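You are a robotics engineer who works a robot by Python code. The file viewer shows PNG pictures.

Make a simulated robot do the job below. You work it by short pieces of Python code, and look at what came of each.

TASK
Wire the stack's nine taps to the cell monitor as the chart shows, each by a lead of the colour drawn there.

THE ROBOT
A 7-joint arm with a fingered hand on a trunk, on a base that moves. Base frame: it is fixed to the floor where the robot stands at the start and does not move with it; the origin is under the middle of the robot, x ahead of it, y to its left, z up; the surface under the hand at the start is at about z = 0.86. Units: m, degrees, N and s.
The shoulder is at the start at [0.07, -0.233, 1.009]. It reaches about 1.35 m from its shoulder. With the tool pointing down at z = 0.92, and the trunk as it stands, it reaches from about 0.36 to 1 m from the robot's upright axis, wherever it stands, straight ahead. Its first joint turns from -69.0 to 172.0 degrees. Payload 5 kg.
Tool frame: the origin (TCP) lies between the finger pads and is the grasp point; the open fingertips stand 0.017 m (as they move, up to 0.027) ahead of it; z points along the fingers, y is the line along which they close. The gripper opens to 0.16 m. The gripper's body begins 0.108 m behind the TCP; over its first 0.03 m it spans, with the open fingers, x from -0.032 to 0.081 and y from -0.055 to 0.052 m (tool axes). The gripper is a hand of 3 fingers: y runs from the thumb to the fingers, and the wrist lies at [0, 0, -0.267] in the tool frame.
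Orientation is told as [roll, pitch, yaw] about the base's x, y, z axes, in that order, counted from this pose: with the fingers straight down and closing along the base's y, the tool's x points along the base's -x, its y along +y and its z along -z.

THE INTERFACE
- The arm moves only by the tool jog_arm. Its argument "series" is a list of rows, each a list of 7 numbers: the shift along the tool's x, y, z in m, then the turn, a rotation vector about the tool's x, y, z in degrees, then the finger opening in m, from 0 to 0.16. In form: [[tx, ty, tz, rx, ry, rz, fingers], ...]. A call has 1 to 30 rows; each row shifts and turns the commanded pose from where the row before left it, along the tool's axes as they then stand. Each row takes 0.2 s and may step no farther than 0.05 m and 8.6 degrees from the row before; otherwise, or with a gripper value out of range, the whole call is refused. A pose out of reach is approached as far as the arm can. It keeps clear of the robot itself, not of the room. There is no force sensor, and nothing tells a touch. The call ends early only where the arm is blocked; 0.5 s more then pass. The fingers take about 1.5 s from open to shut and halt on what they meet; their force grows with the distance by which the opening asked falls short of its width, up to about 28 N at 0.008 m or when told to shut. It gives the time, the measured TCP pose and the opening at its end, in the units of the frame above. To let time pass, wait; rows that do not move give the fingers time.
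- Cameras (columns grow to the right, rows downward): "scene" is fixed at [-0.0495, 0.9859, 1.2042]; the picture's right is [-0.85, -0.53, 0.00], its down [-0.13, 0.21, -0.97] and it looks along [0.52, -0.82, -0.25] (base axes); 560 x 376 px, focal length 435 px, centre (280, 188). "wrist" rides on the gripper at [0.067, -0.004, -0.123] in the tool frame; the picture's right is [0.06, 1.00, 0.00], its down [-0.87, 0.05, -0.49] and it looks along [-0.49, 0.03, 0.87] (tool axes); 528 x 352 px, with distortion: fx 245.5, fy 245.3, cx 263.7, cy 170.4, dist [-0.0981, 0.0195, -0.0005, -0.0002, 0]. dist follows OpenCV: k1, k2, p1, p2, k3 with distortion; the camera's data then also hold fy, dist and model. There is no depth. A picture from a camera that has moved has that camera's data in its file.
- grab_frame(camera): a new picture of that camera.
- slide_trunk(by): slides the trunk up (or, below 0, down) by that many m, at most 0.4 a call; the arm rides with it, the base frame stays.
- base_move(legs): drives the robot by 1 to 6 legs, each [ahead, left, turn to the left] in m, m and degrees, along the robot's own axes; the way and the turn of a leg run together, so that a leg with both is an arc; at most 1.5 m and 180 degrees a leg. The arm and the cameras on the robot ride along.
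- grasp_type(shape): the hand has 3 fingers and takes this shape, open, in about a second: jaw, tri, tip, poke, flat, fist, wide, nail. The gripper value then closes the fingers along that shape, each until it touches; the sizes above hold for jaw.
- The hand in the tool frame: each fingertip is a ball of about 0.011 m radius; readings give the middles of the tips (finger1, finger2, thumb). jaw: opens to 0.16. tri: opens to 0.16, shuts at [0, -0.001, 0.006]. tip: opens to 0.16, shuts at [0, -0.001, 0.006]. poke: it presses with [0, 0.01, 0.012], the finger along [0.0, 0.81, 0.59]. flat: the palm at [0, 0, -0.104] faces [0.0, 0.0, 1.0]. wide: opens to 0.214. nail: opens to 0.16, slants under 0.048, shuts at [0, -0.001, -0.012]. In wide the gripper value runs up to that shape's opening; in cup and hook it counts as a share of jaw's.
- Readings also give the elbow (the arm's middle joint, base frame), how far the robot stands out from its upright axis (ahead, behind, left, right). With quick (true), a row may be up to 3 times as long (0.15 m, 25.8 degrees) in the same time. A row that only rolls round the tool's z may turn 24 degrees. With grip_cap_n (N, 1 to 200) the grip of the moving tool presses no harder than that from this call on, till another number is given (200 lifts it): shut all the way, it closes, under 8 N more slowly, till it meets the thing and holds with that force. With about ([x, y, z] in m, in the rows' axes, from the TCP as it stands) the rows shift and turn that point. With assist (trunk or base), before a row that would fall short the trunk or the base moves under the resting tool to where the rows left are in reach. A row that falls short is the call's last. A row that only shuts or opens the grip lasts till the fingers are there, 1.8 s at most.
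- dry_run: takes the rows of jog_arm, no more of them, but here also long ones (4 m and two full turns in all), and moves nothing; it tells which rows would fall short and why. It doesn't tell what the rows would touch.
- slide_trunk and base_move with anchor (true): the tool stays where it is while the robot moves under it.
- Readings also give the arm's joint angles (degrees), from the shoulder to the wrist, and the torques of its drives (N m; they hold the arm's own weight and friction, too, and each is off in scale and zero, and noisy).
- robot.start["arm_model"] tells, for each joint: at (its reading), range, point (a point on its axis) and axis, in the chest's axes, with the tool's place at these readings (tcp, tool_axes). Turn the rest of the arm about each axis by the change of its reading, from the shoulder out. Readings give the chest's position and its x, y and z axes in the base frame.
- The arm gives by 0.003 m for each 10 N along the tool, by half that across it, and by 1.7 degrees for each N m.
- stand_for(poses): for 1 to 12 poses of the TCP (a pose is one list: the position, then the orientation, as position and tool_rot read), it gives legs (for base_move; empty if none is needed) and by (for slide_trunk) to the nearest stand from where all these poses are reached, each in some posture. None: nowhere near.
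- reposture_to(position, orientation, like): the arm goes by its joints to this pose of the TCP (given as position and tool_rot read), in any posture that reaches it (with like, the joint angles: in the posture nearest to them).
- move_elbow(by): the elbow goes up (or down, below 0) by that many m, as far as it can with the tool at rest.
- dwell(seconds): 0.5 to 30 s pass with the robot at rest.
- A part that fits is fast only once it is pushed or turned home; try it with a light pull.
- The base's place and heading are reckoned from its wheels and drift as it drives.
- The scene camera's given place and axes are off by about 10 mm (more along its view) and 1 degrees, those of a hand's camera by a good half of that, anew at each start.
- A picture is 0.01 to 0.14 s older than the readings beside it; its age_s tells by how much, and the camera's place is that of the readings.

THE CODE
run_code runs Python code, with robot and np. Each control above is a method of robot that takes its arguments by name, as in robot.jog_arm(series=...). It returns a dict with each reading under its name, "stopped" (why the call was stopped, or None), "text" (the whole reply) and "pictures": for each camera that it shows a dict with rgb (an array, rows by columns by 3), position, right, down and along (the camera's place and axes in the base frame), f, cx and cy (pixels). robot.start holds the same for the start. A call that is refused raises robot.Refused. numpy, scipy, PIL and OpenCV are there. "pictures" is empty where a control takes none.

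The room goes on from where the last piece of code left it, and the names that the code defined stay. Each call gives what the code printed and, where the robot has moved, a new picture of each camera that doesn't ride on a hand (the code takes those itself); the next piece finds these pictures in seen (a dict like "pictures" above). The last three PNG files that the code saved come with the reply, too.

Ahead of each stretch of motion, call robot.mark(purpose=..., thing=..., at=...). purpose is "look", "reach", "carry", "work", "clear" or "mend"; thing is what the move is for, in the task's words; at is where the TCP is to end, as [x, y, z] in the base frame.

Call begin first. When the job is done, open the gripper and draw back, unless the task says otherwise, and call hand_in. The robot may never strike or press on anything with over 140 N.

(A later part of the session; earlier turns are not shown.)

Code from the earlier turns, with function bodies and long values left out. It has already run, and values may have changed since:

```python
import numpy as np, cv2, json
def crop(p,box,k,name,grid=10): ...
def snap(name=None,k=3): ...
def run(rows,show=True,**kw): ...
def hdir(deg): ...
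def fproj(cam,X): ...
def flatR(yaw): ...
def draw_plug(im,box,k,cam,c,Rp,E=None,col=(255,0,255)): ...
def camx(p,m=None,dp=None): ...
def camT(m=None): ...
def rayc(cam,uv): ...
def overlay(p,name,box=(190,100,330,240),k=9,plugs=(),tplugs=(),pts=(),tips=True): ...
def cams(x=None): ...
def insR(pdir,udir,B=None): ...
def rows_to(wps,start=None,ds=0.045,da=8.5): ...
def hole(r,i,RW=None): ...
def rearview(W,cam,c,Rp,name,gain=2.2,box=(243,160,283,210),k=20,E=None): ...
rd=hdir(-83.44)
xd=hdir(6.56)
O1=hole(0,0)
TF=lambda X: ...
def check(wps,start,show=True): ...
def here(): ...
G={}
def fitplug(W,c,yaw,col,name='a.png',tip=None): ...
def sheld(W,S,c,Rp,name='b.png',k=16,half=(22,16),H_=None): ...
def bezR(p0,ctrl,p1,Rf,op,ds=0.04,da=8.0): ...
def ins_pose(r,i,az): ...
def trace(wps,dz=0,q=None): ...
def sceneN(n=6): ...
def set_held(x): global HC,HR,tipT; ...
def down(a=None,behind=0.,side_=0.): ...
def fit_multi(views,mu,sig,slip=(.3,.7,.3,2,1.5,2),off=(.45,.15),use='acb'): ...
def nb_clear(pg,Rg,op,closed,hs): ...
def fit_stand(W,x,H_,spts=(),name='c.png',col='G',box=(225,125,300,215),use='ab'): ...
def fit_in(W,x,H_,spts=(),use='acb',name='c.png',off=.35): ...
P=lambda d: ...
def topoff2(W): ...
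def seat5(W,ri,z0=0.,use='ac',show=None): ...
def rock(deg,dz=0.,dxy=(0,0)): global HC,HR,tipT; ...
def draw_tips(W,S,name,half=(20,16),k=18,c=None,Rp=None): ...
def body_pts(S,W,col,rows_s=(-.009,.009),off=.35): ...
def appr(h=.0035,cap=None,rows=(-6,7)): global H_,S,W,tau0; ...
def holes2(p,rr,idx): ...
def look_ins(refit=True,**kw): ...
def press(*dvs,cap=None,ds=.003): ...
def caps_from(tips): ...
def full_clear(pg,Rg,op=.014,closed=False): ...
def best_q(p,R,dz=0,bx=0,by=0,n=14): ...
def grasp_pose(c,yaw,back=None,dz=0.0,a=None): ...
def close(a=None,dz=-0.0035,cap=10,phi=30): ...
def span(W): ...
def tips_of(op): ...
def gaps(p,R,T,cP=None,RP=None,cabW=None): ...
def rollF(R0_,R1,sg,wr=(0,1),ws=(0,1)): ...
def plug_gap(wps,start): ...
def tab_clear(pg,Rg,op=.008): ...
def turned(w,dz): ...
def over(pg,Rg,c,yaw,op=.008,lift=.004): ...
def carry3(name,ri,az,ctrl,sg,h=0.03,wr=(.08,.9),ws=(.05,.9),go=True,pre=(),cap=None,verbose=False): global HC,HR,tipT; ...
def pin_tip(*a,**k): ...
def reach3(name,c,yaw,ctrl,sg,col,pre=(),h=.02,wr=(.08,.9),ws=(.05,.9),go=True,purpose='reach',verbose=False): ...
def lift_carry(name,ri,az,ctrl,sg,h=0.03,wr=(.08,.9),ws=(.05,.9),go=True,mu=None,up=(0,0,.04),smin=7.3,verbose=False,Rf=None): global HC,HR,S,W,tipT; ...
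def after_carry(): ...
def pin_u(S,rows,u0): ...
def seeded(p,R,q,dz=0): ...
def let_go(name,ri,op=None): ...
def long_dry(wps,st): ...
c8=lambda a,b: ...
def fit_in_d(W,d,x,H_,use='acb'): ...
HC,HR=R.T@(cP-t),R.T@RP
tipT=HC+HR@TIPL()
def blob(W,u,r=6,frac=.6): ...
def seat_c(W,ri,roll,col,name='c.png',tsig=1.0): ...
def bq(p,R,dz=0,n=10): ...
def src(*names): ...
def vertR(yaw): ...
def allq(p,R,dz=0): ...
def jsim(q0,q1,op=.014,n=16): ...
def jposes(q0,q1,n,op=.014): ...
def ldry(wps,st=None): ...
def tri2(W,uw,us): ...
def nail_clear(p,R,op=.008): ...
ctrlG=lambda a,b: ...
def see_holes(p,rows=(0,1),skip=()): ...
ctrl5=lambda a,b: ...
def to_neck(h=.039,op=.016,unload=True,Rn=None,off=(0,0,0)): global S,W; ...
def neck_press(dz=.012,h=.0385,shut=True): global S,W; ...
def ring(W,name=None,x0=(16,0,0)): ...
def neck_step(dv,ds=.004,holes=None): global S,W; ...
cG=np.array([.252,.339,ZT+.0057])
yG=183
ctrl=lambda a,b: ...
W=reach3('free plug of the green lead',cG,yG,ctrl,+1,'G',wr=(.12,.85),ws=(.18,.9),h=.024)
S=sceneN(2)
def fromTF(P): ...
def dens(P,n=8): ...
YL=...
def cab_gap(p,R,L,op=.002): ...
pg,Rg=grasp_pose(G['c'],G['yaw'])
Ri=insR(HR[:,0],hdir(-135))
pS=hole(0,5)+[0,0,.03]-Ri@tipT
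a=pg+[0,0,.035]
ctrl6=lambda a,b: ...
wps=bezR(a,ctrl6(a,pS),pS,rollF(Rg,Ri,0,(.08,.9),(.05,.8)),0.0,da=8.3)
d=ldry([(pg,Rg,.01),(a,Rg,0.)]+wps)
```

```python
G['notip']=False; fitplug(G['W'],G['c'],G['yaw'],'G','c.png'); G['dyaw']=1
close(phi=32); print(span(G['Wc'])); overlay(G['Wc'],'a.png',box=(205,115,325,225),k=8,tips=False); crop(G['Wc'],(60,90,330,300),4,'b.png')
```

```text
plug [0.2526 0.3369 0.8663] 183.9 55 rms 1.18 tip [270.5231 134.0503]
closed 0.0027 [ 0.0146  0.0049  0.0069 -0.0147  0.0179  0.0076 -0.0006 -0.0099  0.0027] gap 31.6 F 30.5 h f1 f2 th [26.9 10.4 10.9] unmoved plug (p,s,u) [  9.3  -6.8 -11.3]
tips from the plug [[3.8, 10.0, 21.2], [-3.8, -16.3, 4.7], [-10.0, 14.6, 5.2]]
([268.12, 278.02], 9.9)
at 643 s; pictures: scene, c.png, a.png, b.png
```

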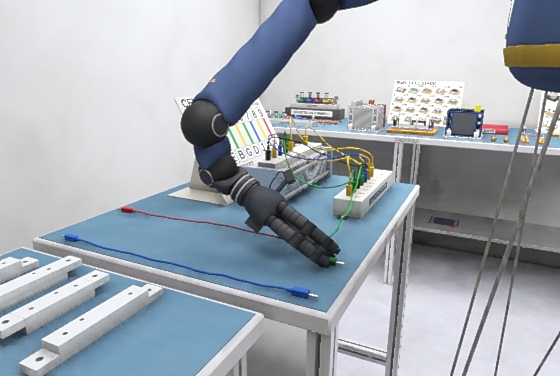

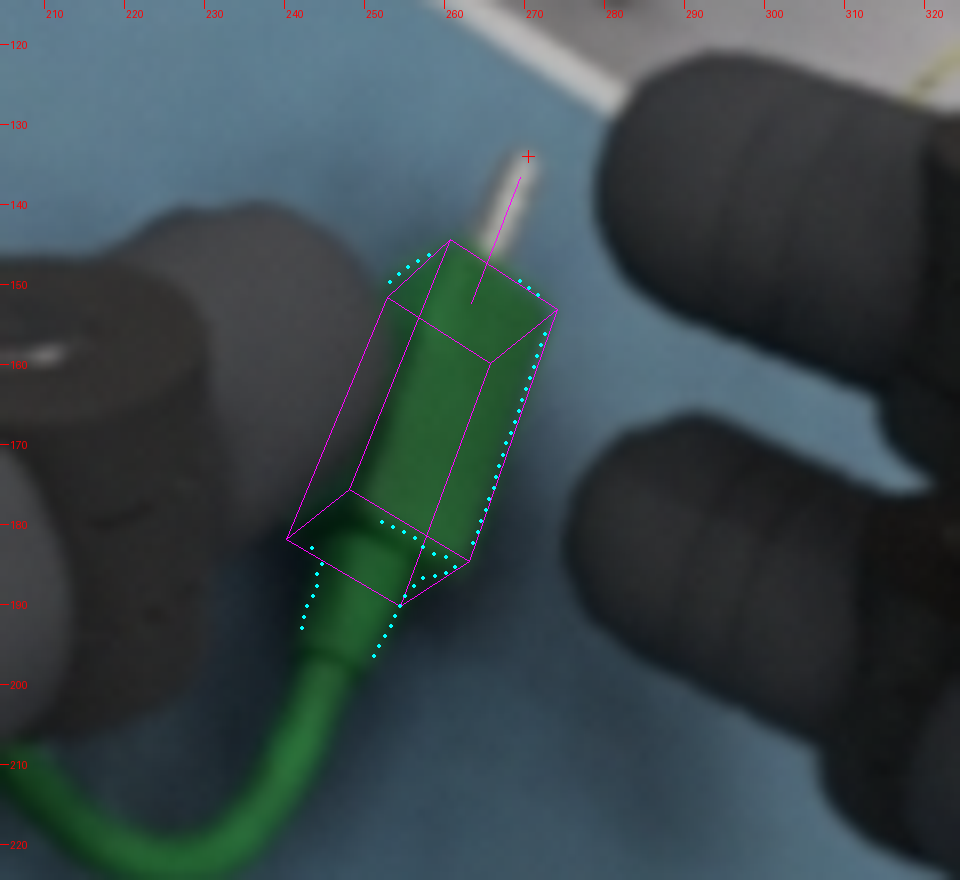

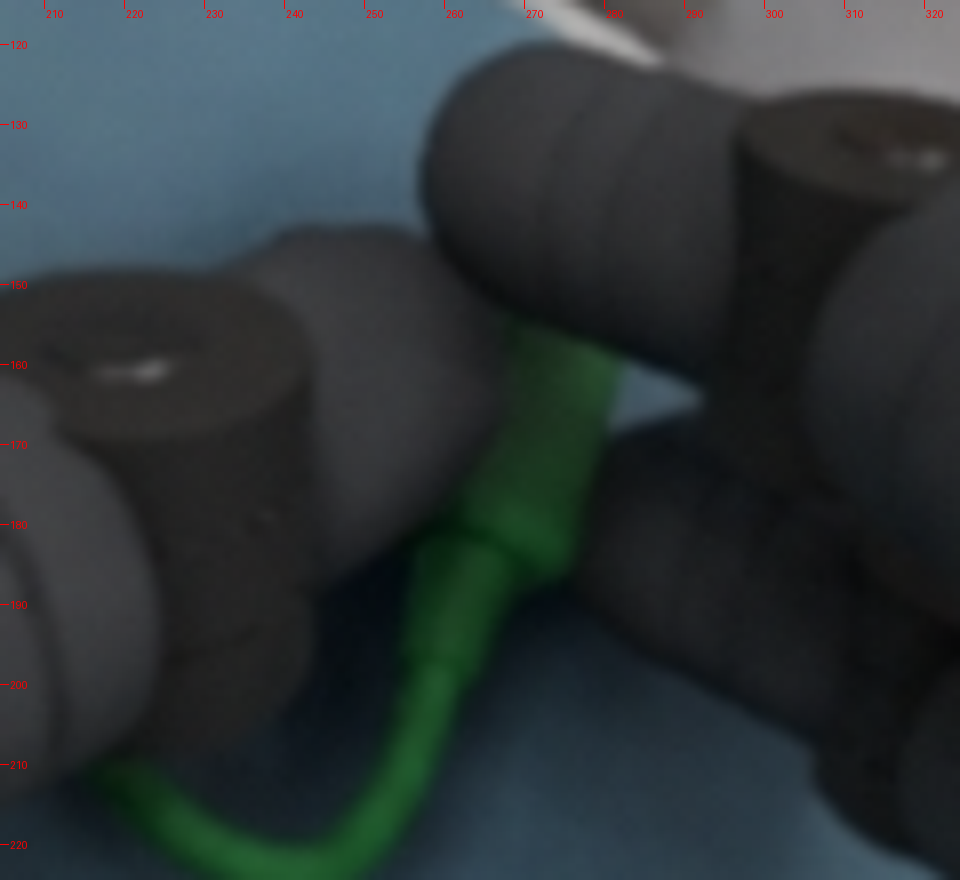

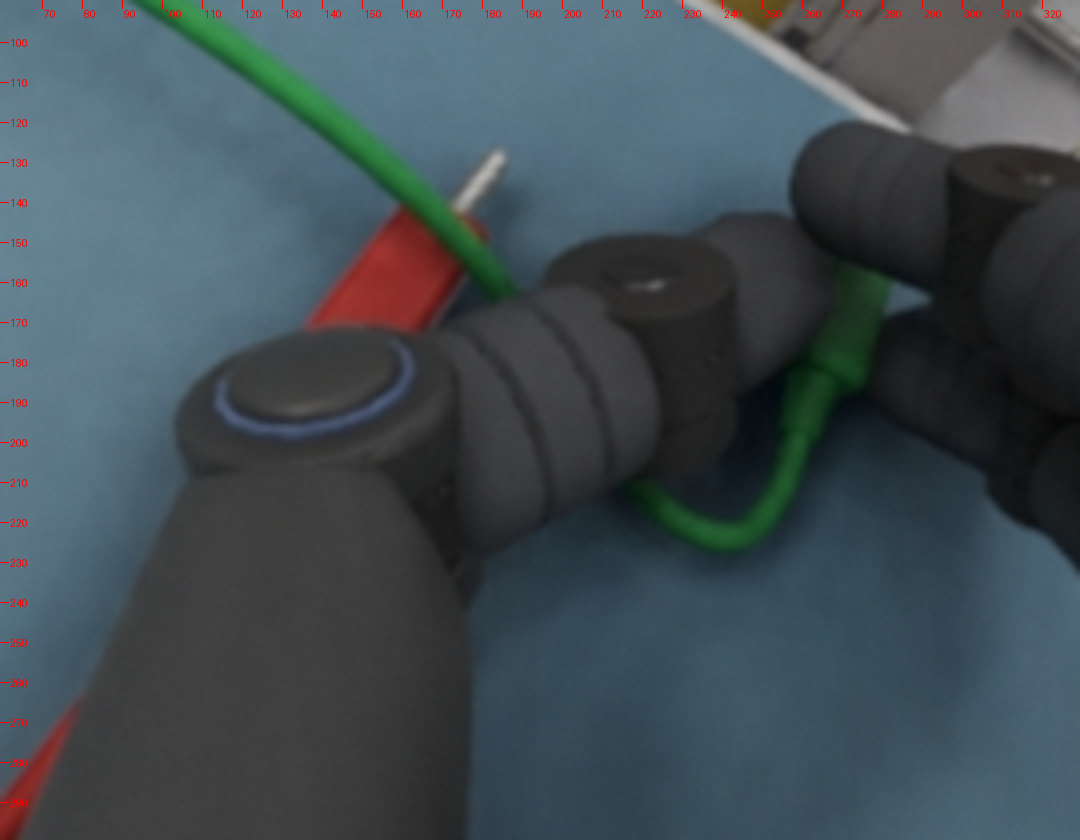

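```python
ctrl6=lambda a,b:[a+[.02,-.03,.18],np.array([.40,.15,1.29]),b+[-.035,.0,.21]]
if lift_carry('green lead into tap 6',(0,5),-135,ctrl6,0,mu=np.array([.8,0,-2.5,-4,-1,2.]),wr=(.08,.9),ws=(.05,.8)) is not None: after_carry()
```

```text
{'stack': (0.043, 'f1'), 'mon': (0.175, 'f1P'), 'chart': (0.123, 'th'), 'table': (0.059, 'thP')} ik 0.0 [ 77.  65. -96. 116. -43. -13. -35.]
plug gap (0.028, 20)
24 every row is in reach
lifted ([265.86, 276.25], 10.39) 0.0009
at 644 s; pictures: scene, c.png
```

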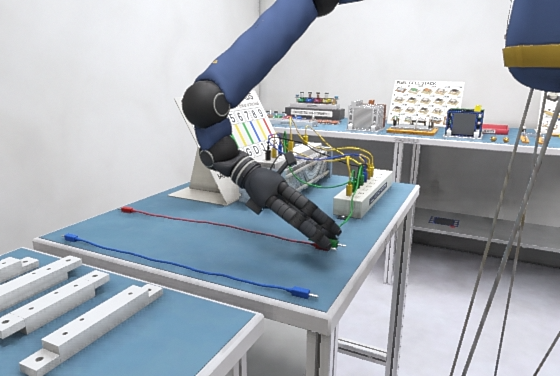

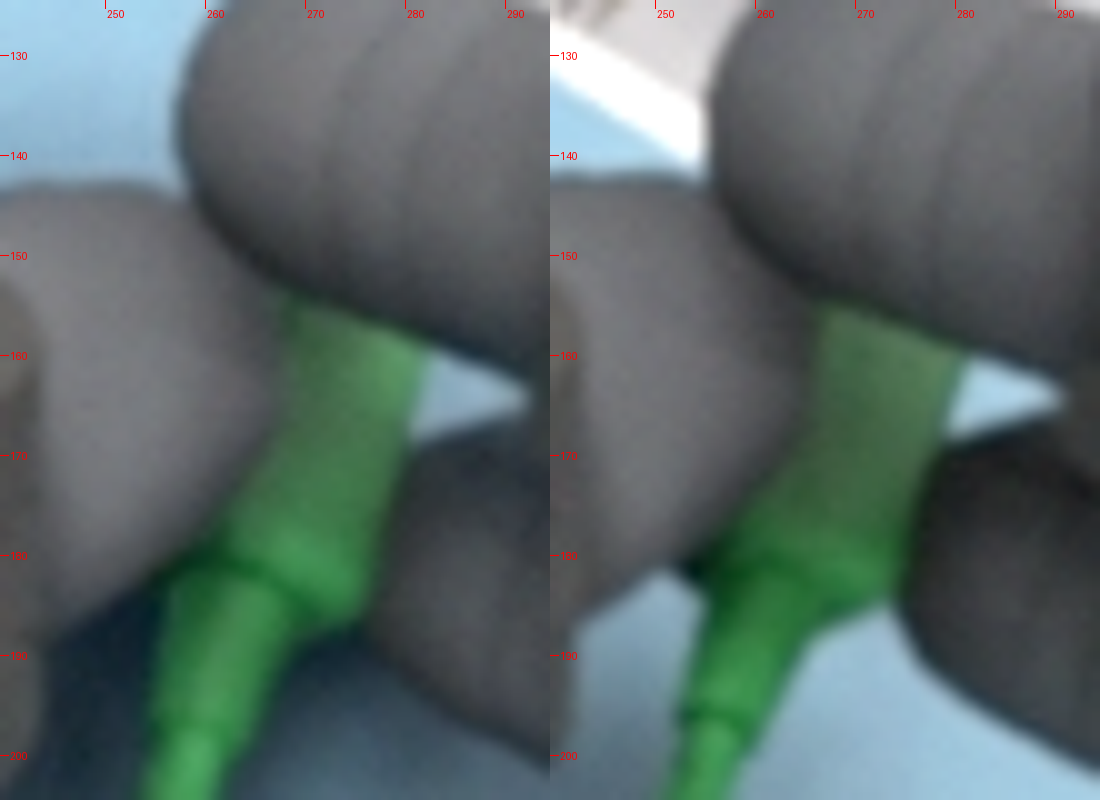

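```python
def go_carry(ctrl,sg=0,wr=(.08,.9),ws=(.05,.8),h=.03):
    global W,S
    st=here(); Ri=insR(HR[:,0],hdir(G['az'])); pS=G['H']+[0,0,h]-Ri@tipT
    r=run(rows_to(bezR(st[0],ctrl(st[0],pS),pS,rollF(st[1],Ri,sg,wr,ws),0.0,da=8.3),start=st,ds=.0499,da=8.59)); print(np.ravel(r['fingertips']))
    W=snap(); S=sceneN(2); G['Ws'],G['Ss']=W,S; print('span',span(W)); after_carry()
go_carry(ctrl6)
```

```text
t 649.4 stop None p [0.5712, -0.1065, 1.0368] rot [-17.3, -27.1, 80.7] op 0.0 q [94.1, 62.1, -118.8, 117.7, -34.5, -12.0, -30.0]
[ 0.0151  0.0024  0.0059 -0.0155  0.0153  0.0071  0.0002 -0.0109  0.0037]
span ([265.56, 273.76], 8.2)
holes [(0, 5), (0, 6)] dp [ 0.75  0.31  0.63  0.01 -0.01 -0.  ] res 0.3
scene tip [295.42 139.56] root [295.47 134.09]
at 649 s; pictures: scene, a.png, b.png, c.png
```

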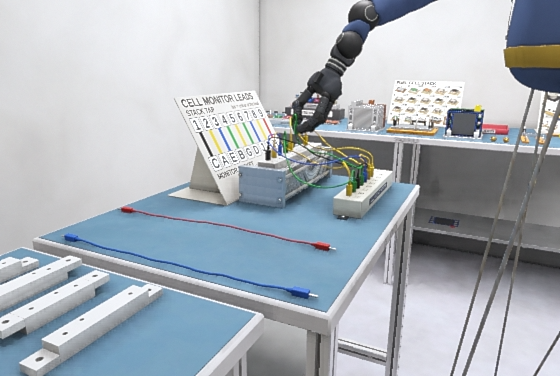

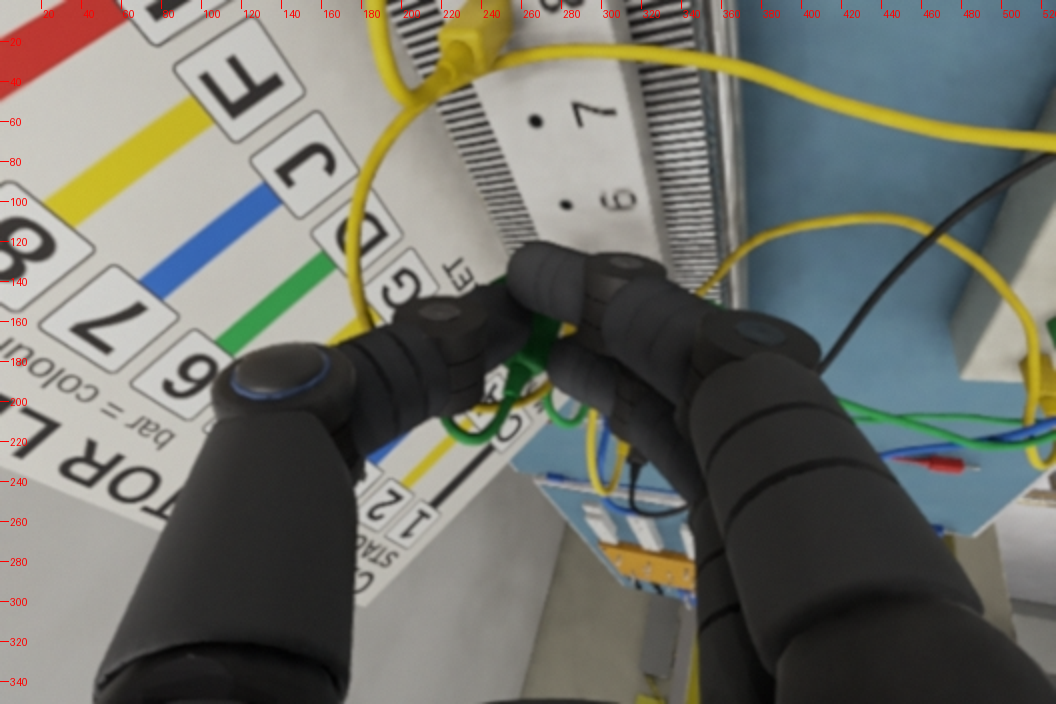

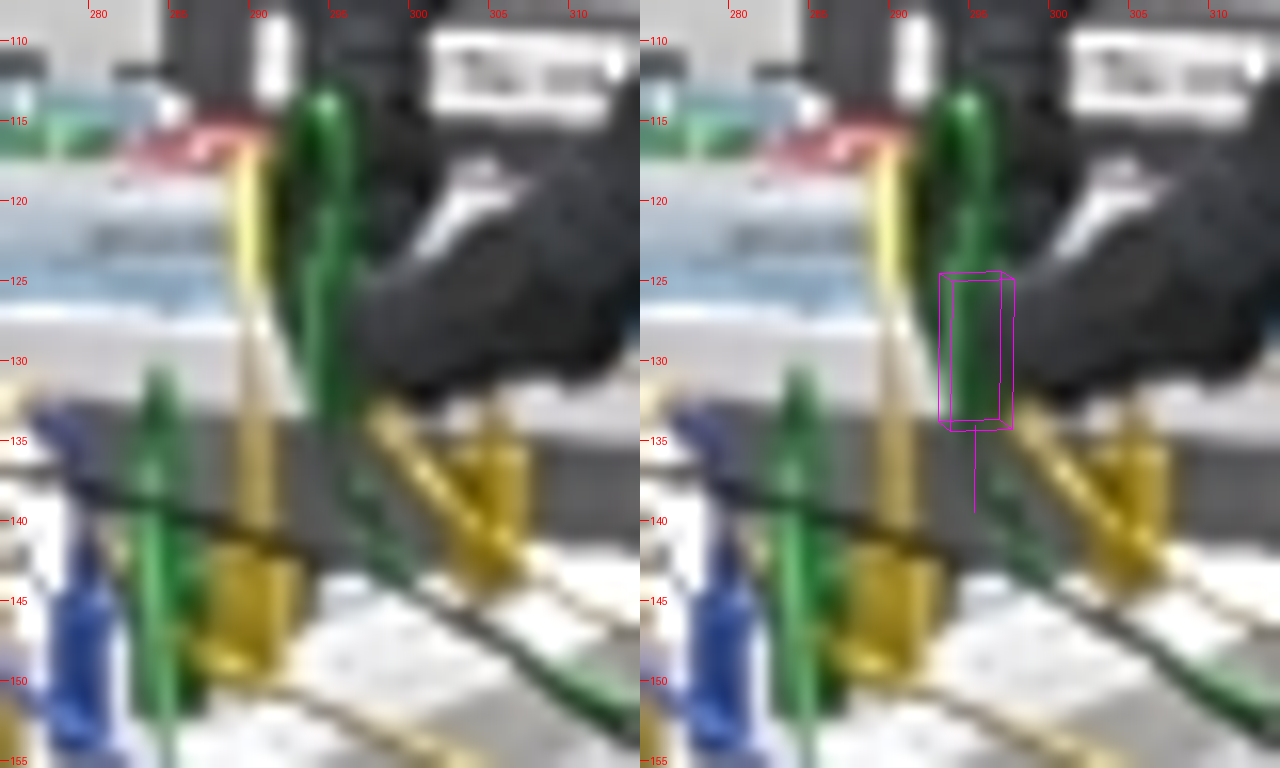

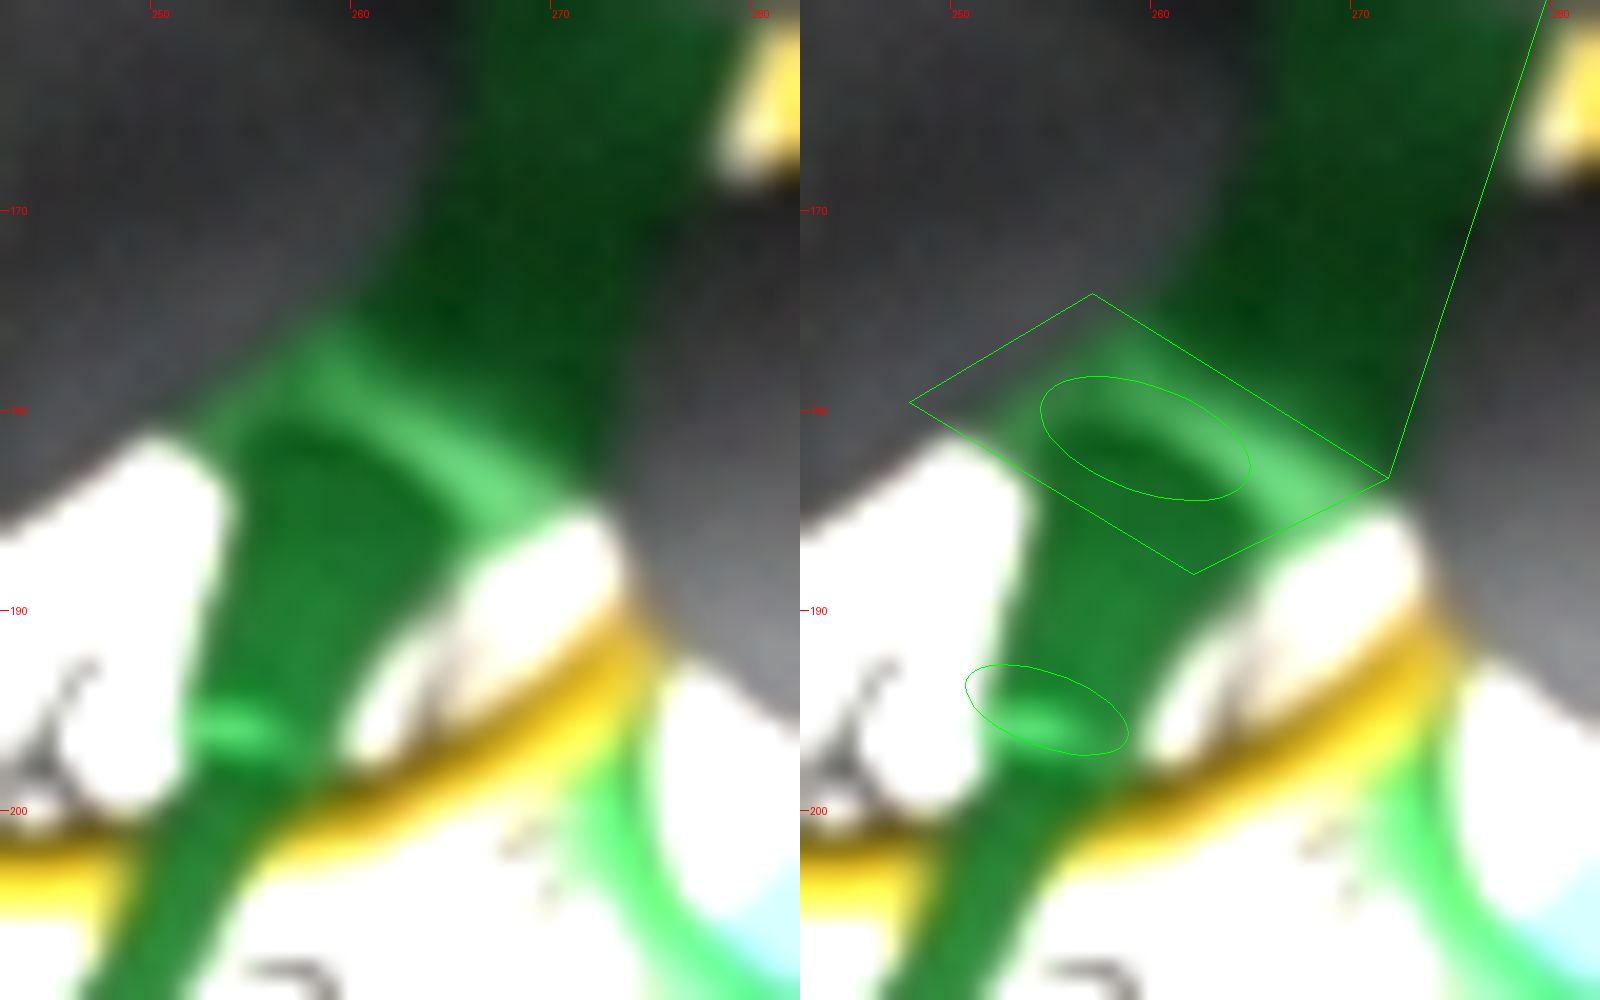

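```python
W1_=W; S=sceneN(8); G['Ss']=S
im=crop((255*np.clip(W['rgb']*2.2/255,0,1)**.7).astype(np.uint8),(205,110,325,230),9,None); draw_plug(im,np.array((205,110,325,230)),9,camT(),HC,HR); im.save('a.png')
crop((255*np.clip(S['f32']*1.8/255,0,1)**.8).astype(np.uint8),(280,108,335,162),20,'b.png',grid=5); crop(S,(250,95,400,200),9,'c.png')
f=S['f32']; print(np.arange(291,302))
for v in range(123,145): print(v,(f[v,291:302,1]-f[v,291:302,0]).round().astype(int),f[v,291:302,1].round().astype(int))
```

```text
[291 292 293 294 295 296 297 298 299 300 301]
123 [ 6 10 17 35 51 49 32 14  6  4  4] [135  60  68  84 116  88  62  42  46  90 187]
124 [ 4 11 23 42 54 47 29 13  5  3  3] [131  59  78 118 118  94  97  67  79 103 109]
125 [ 3 12 27 46 52 40 22  9  3  2  2] [156  70  82 127 100  89 100 100  90  88  69]
126 [ 3 13 30 46 46 29 13  4  1  1  1] [194  90  78 124  84  78  78  79  68  69  64]
127 [ 2 12 30 45 41 22  7  2  1  1  1] [218  96  68 125  81  70  63  66  61  65  59]
128 [-1 10 29 44 39 20  6  1  2  2  1] [254 134  67 126  83  64  59  63  61  62  55]
129 [-6  6 26 43 40 21  6  2  1  2  2] [216 190  94 121  82  58  54  58  57  53  52]
130 [-9  2 22 41 40 24  8  2  1  1  1] [206 220 121 117  78  62  57  53  54  52  53]
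131 [-10   0  18  38  42  29  14   4   0   0   0] [193 216 166 124  75  65  59  50  41  49  47]
132 [-12  -3  14  34  42  34  19   5  -2  -3  -1] [184 213 195 132  77  73  67  63  58  32  16]
133 [-14  -6   9  27  36  31  16   0  -8  -7  -3] [177 200 210 137  78  74  71 107 123  82  56]
134 [-16  -8   4  17  23  18   7  -6 -13 -11  -6] [153 112 111  93  72  80  87 142 175 160 127]
135 [-17 -10   0   7  10   8   1  -8 -14 -14 -10] [151  94  80  85  72  79  82 110 173 153 100]
136 [-17 -10  -2   2   4   6   5  -2 -11 -15 -14] [150  96  82  81  75  81  86  86 104 148 145]
137 [-16 -10  -2   1   5  11  14   7  -5 -12 -15] [147  95  84  84  80  77  98  93  84 129 210]
138 [-16  -9  -3   1   6  15  20  12   0  -8 -14] [154  99  86  85  83  76 109 100  91  93 142]
139 [-16  -9  -3   0   4  12  18  13   3  -4 -10] [149 100  85  86  88  77  72  75  93  91  96]
140 [-14  -9  -3   0   3   9  16  15   9   1  -5] [146 112  88  85  89  92  80  68  94  96  86]
141 [-14 -10  -4  -1   1   7  16  21  18   9   0] [ 86  73  77  84  89  98 112  88  88  96  89]
142 [-17 -14  -8  -4   0   6  14  23  26  18   6] [ 77  67  62  58  73  83  95  96 110 106  88]
143 [-21 -18 -12  -5   1   4  10  18  24  20   8] [132 157 123  58  84 108 110  79  86 114 119]
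144 [-24 -21 -14  -5   2   5   7  10  14  12   6] [136 169 126  96 196 240 235 140 102 100 199]
at 649 s; pictures: a.png, b.png, c.png
```

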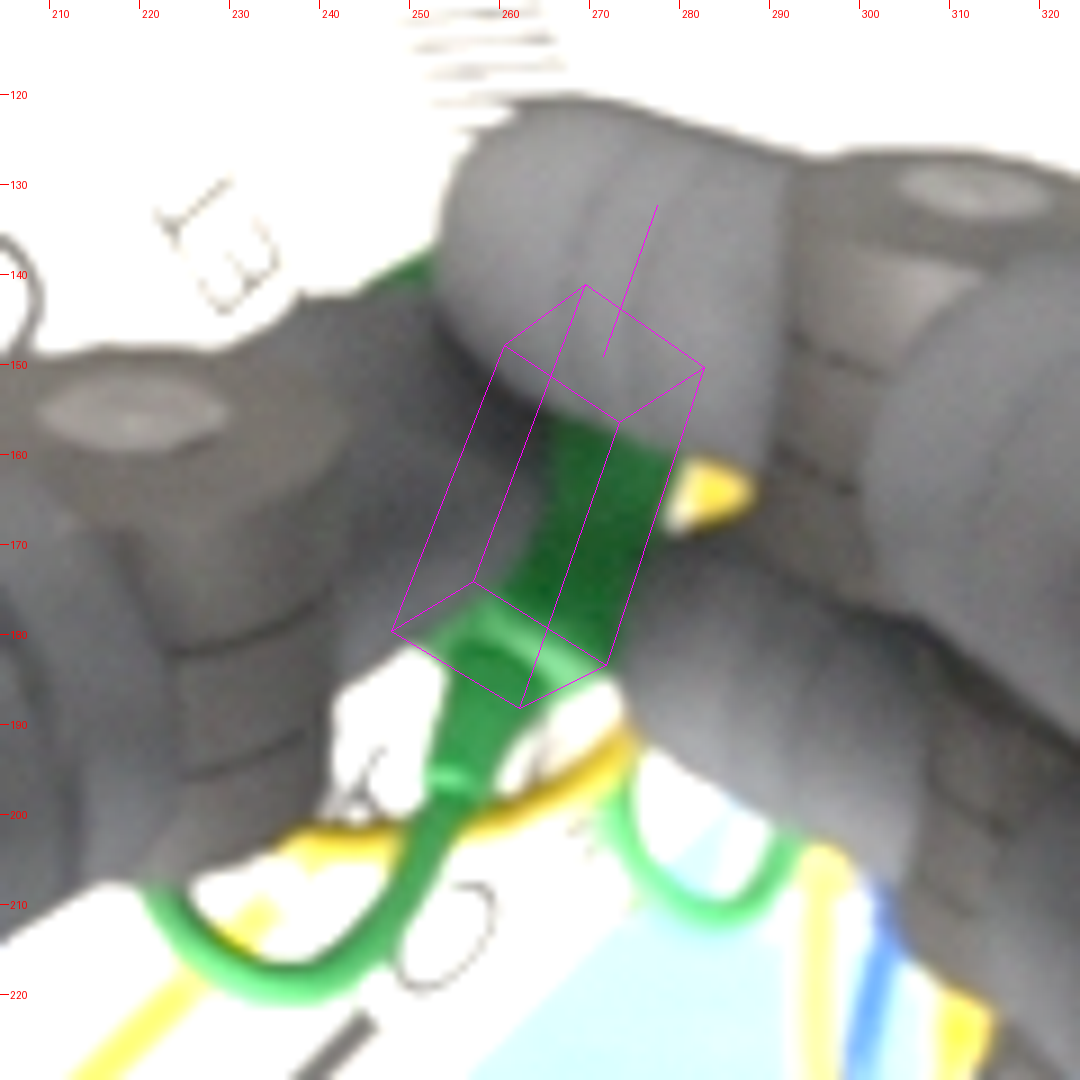

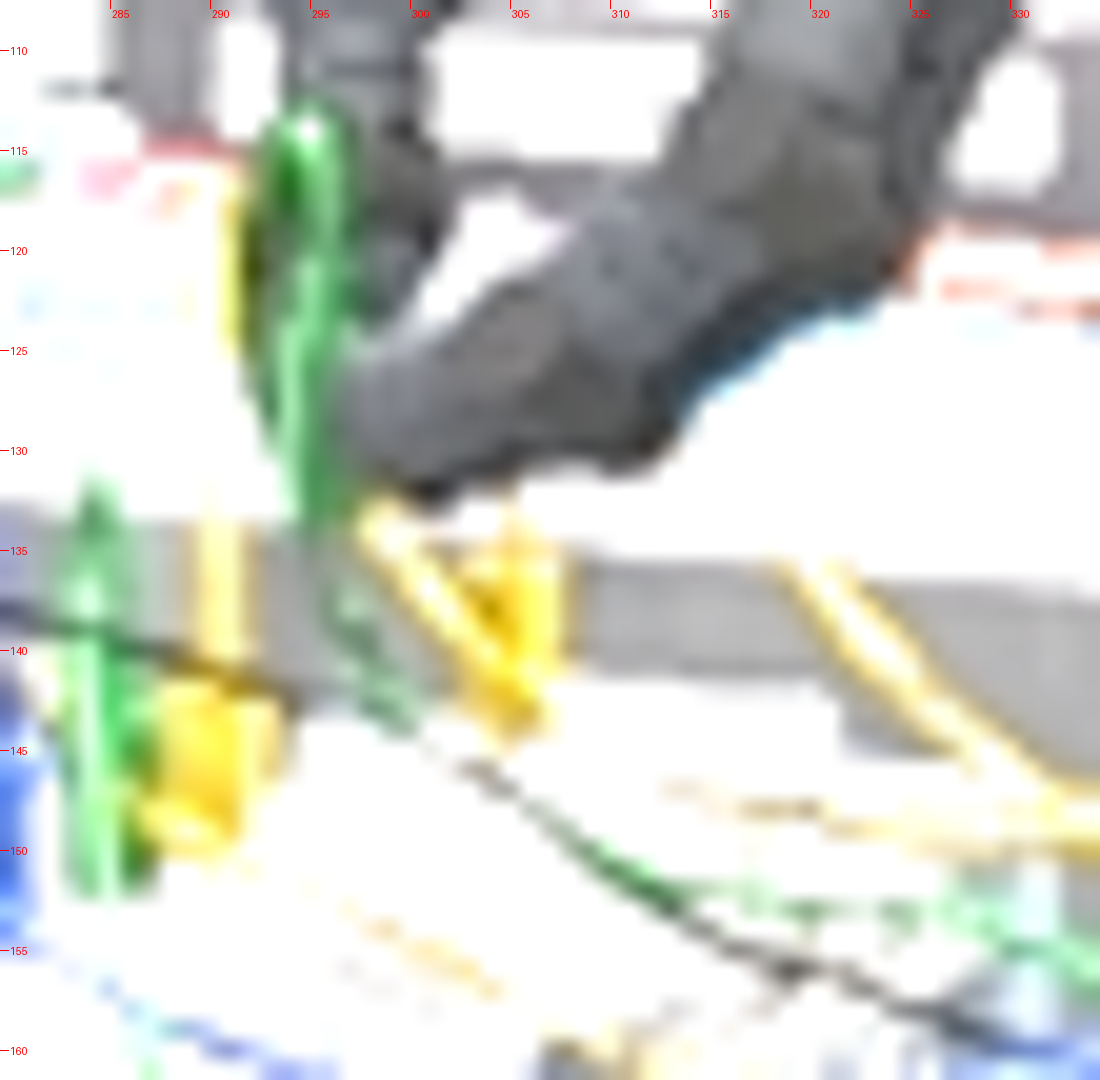

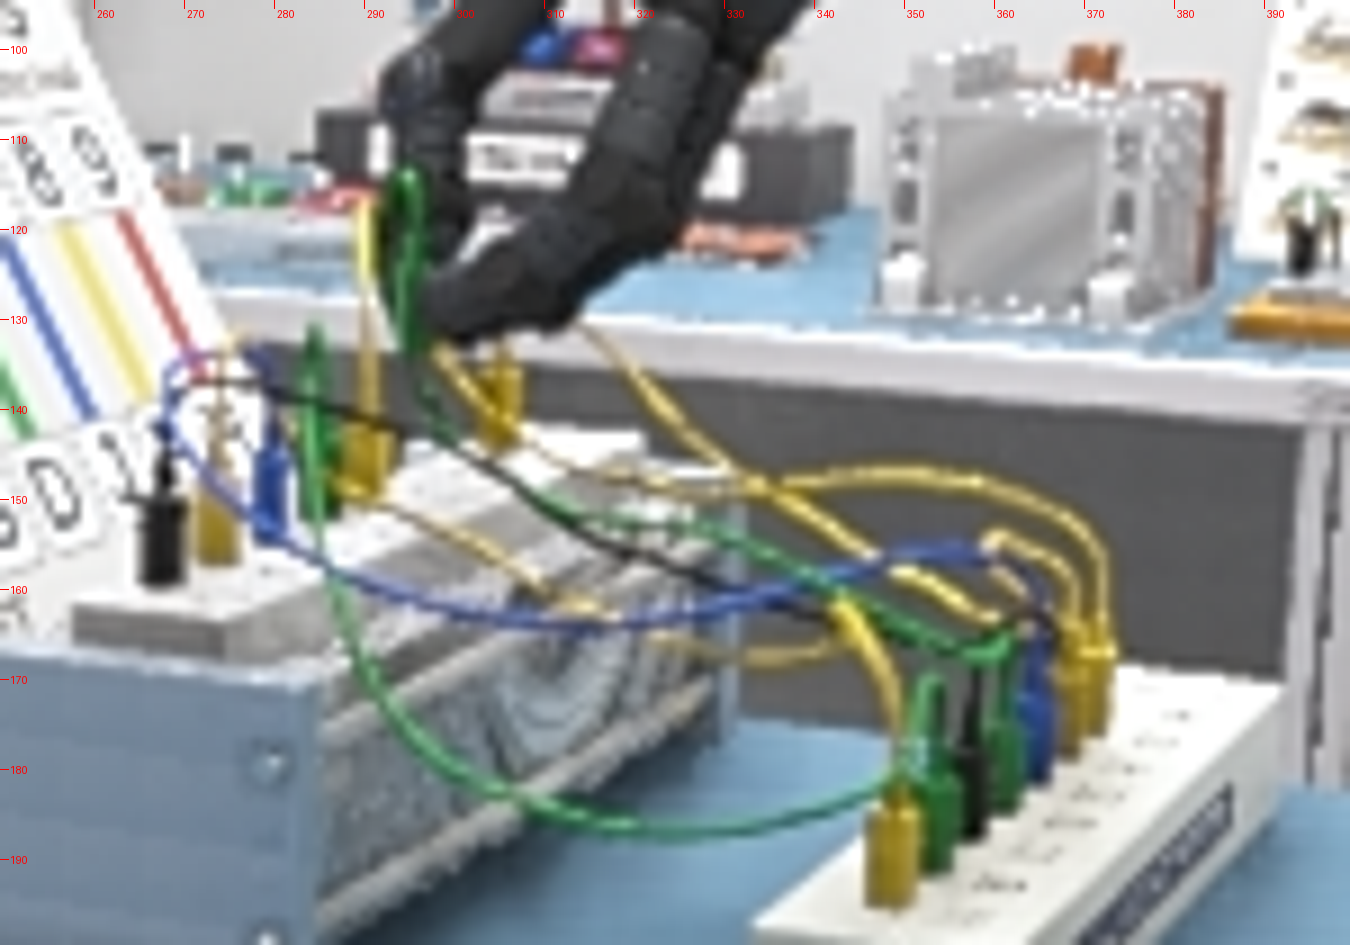

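```python
C=camx(W); d=np.ravel(rayc(C,np.array([249.5,140.5]))); d/=np.linalg.norm(d)
for s in np.arange(.13,.22,.01): X=C[0]+d*s; print(round(s,2),((TF(X)[0]-TF(G['H'])[0])*1e3).round(0),fproj(cams(),X)[0].round(1))
mu6=np.array([.3,-.5,-2.,-4,-1,1.]); sp1=[(-.018,(295.35,122.7),(.25,9)),(.009,(295.2,132.5),(.3,9)),(.0135,(295.3,134.0),(9,.4))]
for use in('abr','acr','acrb'): fit_multi([(W,sp1)],mu6,[1.5,1.5,1.5,6,4,4],off=(.05,.1),use=use)
sheld(W,S,HC,HR,half=(14,18),k=22); rearview(W,camT(),HC,HR,'c.png',2.6)
for v in range(118,124): print(v,(f[v,291:302,1]-f[v,291:302,0]).round().astype(int),f[v,291:302,1].round().astype(int))
```

```text
0.13 [-8. 29. 68.] [302.1 124.7]
0.14 [-3. 22. 62.] [299.7 126.9]
0.15 [ 2. 16. 56.] [297.2 129.1]
0.16 [ 7. 10. 50.] [294.8 131.3]
0.17 [12.  4. 44.] [292.4 133.5]
0.18 [17. -3. 38.] [289.9 135.7]
0.19 [22. -9. 32.] [287.5 137.9]
0.2 [ 27. -15.  26.] [285.  140.2]
0.21 [ 32. -21.  20.] [282.6 142.4]
[[ 0.  -1.7 -3.7 -4.4 -0.2 -1. ]] off 0.03 tip-hole [-3.98  8.47 29.03] +- [0.9 1.8 0.5]
[[-0.  -1.5 -3.7 -3.  -0.6 -1.5]] off 0.04 tip-hole [-4.23  8.4  29.12] +- [0.9 1.8 0.5]
[[ 0.  -1.5 -3.6 -4.6 -0.2 -1.7]] off 0.03 tip-hole [-4.2   8.64 29.07] +- [0.9 1.8 0.5]
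scene tip [295.25 139.47] root [295.28 133.94]
118 [-10   9  19  26  38  40  25   8   1   0  -1] [120  75  58  47  78 100  60  37  34  34  34]
119 [-1 10 14 20 34 38 25  9  2  0  0] [122  50  48  54  72  91  51  44  40  33  22]
120 [ 1  8 10 19 36 40 27 11  3  1  0] [132  44  51  59  85  87  63  56  59  50  30]
121 [ 3  8 10 23 42 44 30 13  4  3  3] [131  38  46  77 120  94  76  57  55  46  82]
122 [ 6  9 13 29 47 48 31 14  5  4  4] [134  51  61  78 119  90  59  47  48  57 141]
123 [ 6 10 17 35 51 49 32 14  6  4  4] [135  60  68  84 116  88  62  42  46  90 187]
at 649 s; pictures: b.png, c.png
```

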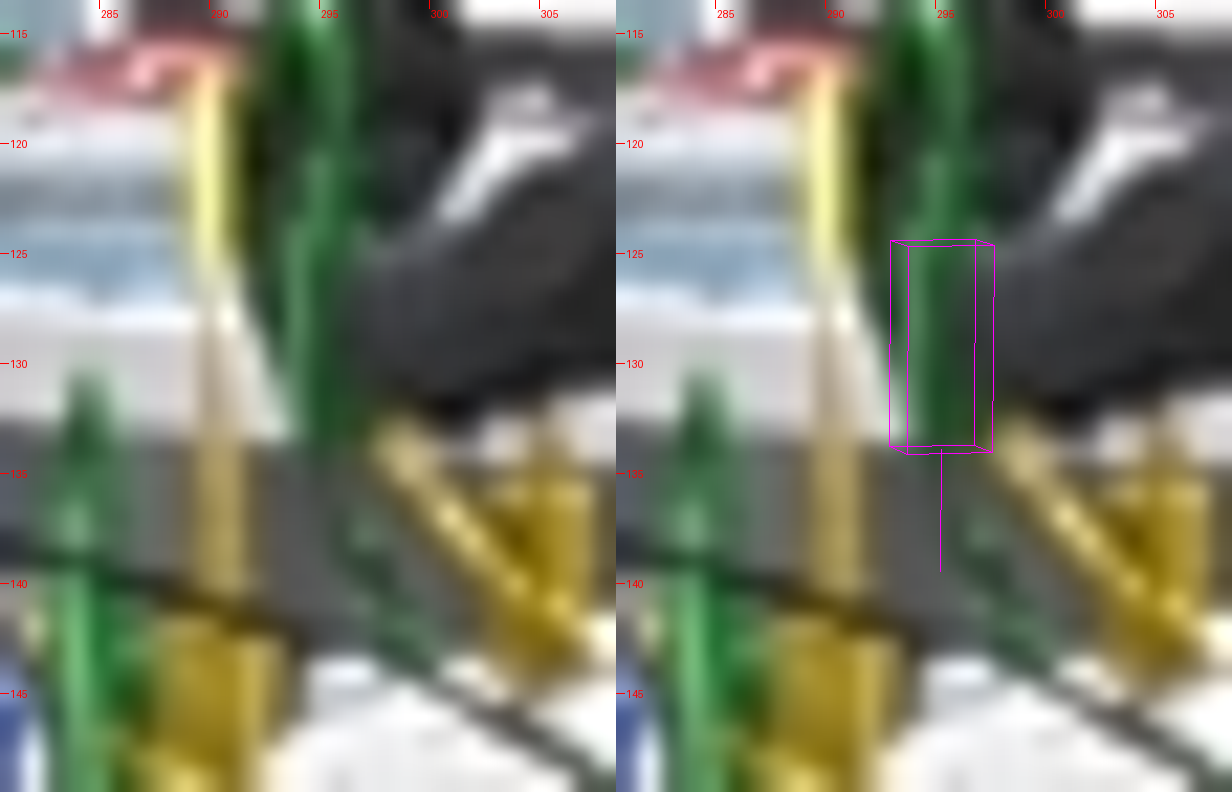

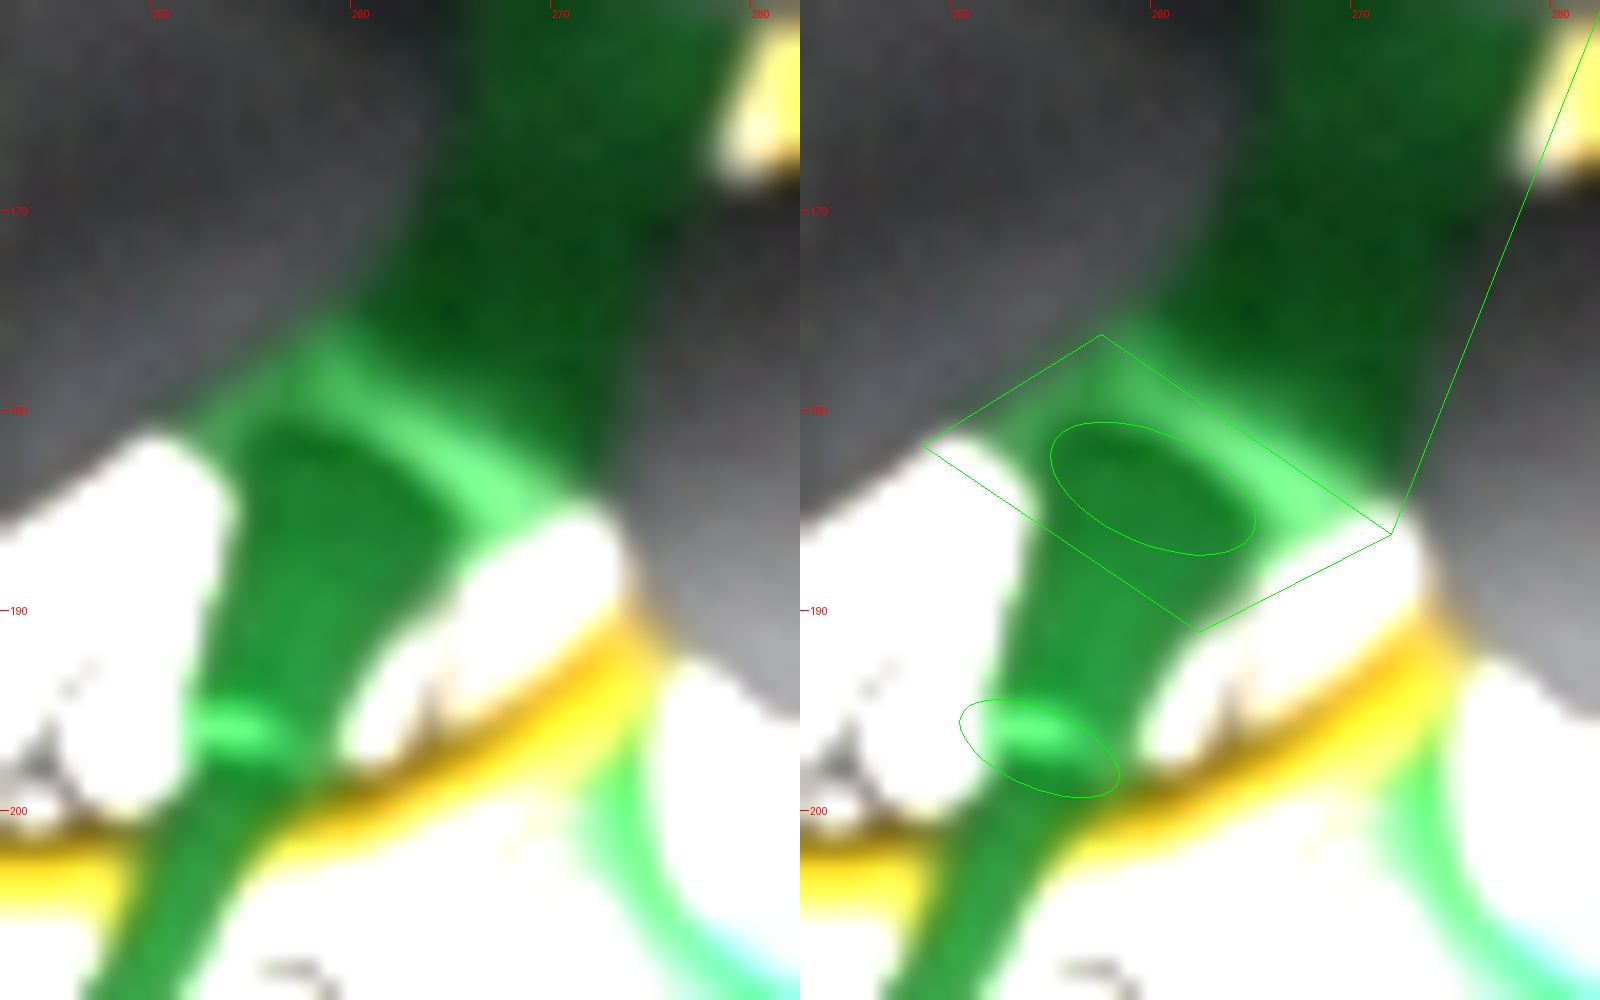

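```python
sp2=appr(h=.004)
```

```text
holes [(0, 6)] dp [ 0.32 -0.14 -0.14 -0.   -0.    0.  ] res 0.1
[-1.01 -0.9   7.47] [ 0.0151  0.0024  0.0059 -0.0155  0.0153  0.0071  0.0002 -0.0109  0.0037]
scene tip [295.84 146.23] root [295.97 140.83]
hole 295.34 148.75
[292 293 294 295 296 297 298 299 300]
142 [ 92  67  62  77 128 120  91  89  92] [ 67  62  58  73  83  95  96 110 106]
143 [156  95  52  85  79  80  73  83  88] [157 123  58  84 108 110  79  86 114]
144 [170 121  96 190 156 144  72  40  82] [169 126  96 196 240 235 140 102 100]
145 [162 116  89 164 170 176 133  89 104] [167 120 110 192 201 198 205 230 163]
146 [156 105  98 158 194 206 202 174 231] [163 115 124 192 219 231 247 255 252]
147 [148 130 187 221 221 224 224 188 183] [156 147 214 247 249 243 240 243 226]
148 [155 201 224 223 210 213 216 209 164] [166 227 250 246 239 239 236 241 238]
149 [165 209 222 218 188 211 219 209 183] [167 232 249 238 218 235 235 238 234]
150 [220 222 221 224 213 214 205 202 185] [197 233 247 245 237 236 224 222 215]
-0.009 133 293.24 297.87 centre 295.55 model 296.51
0.009 139 293.43 296.86 centre 295.14 model 296.36
at 651 s; pictures: scene, a.png, b.png, c.png
```

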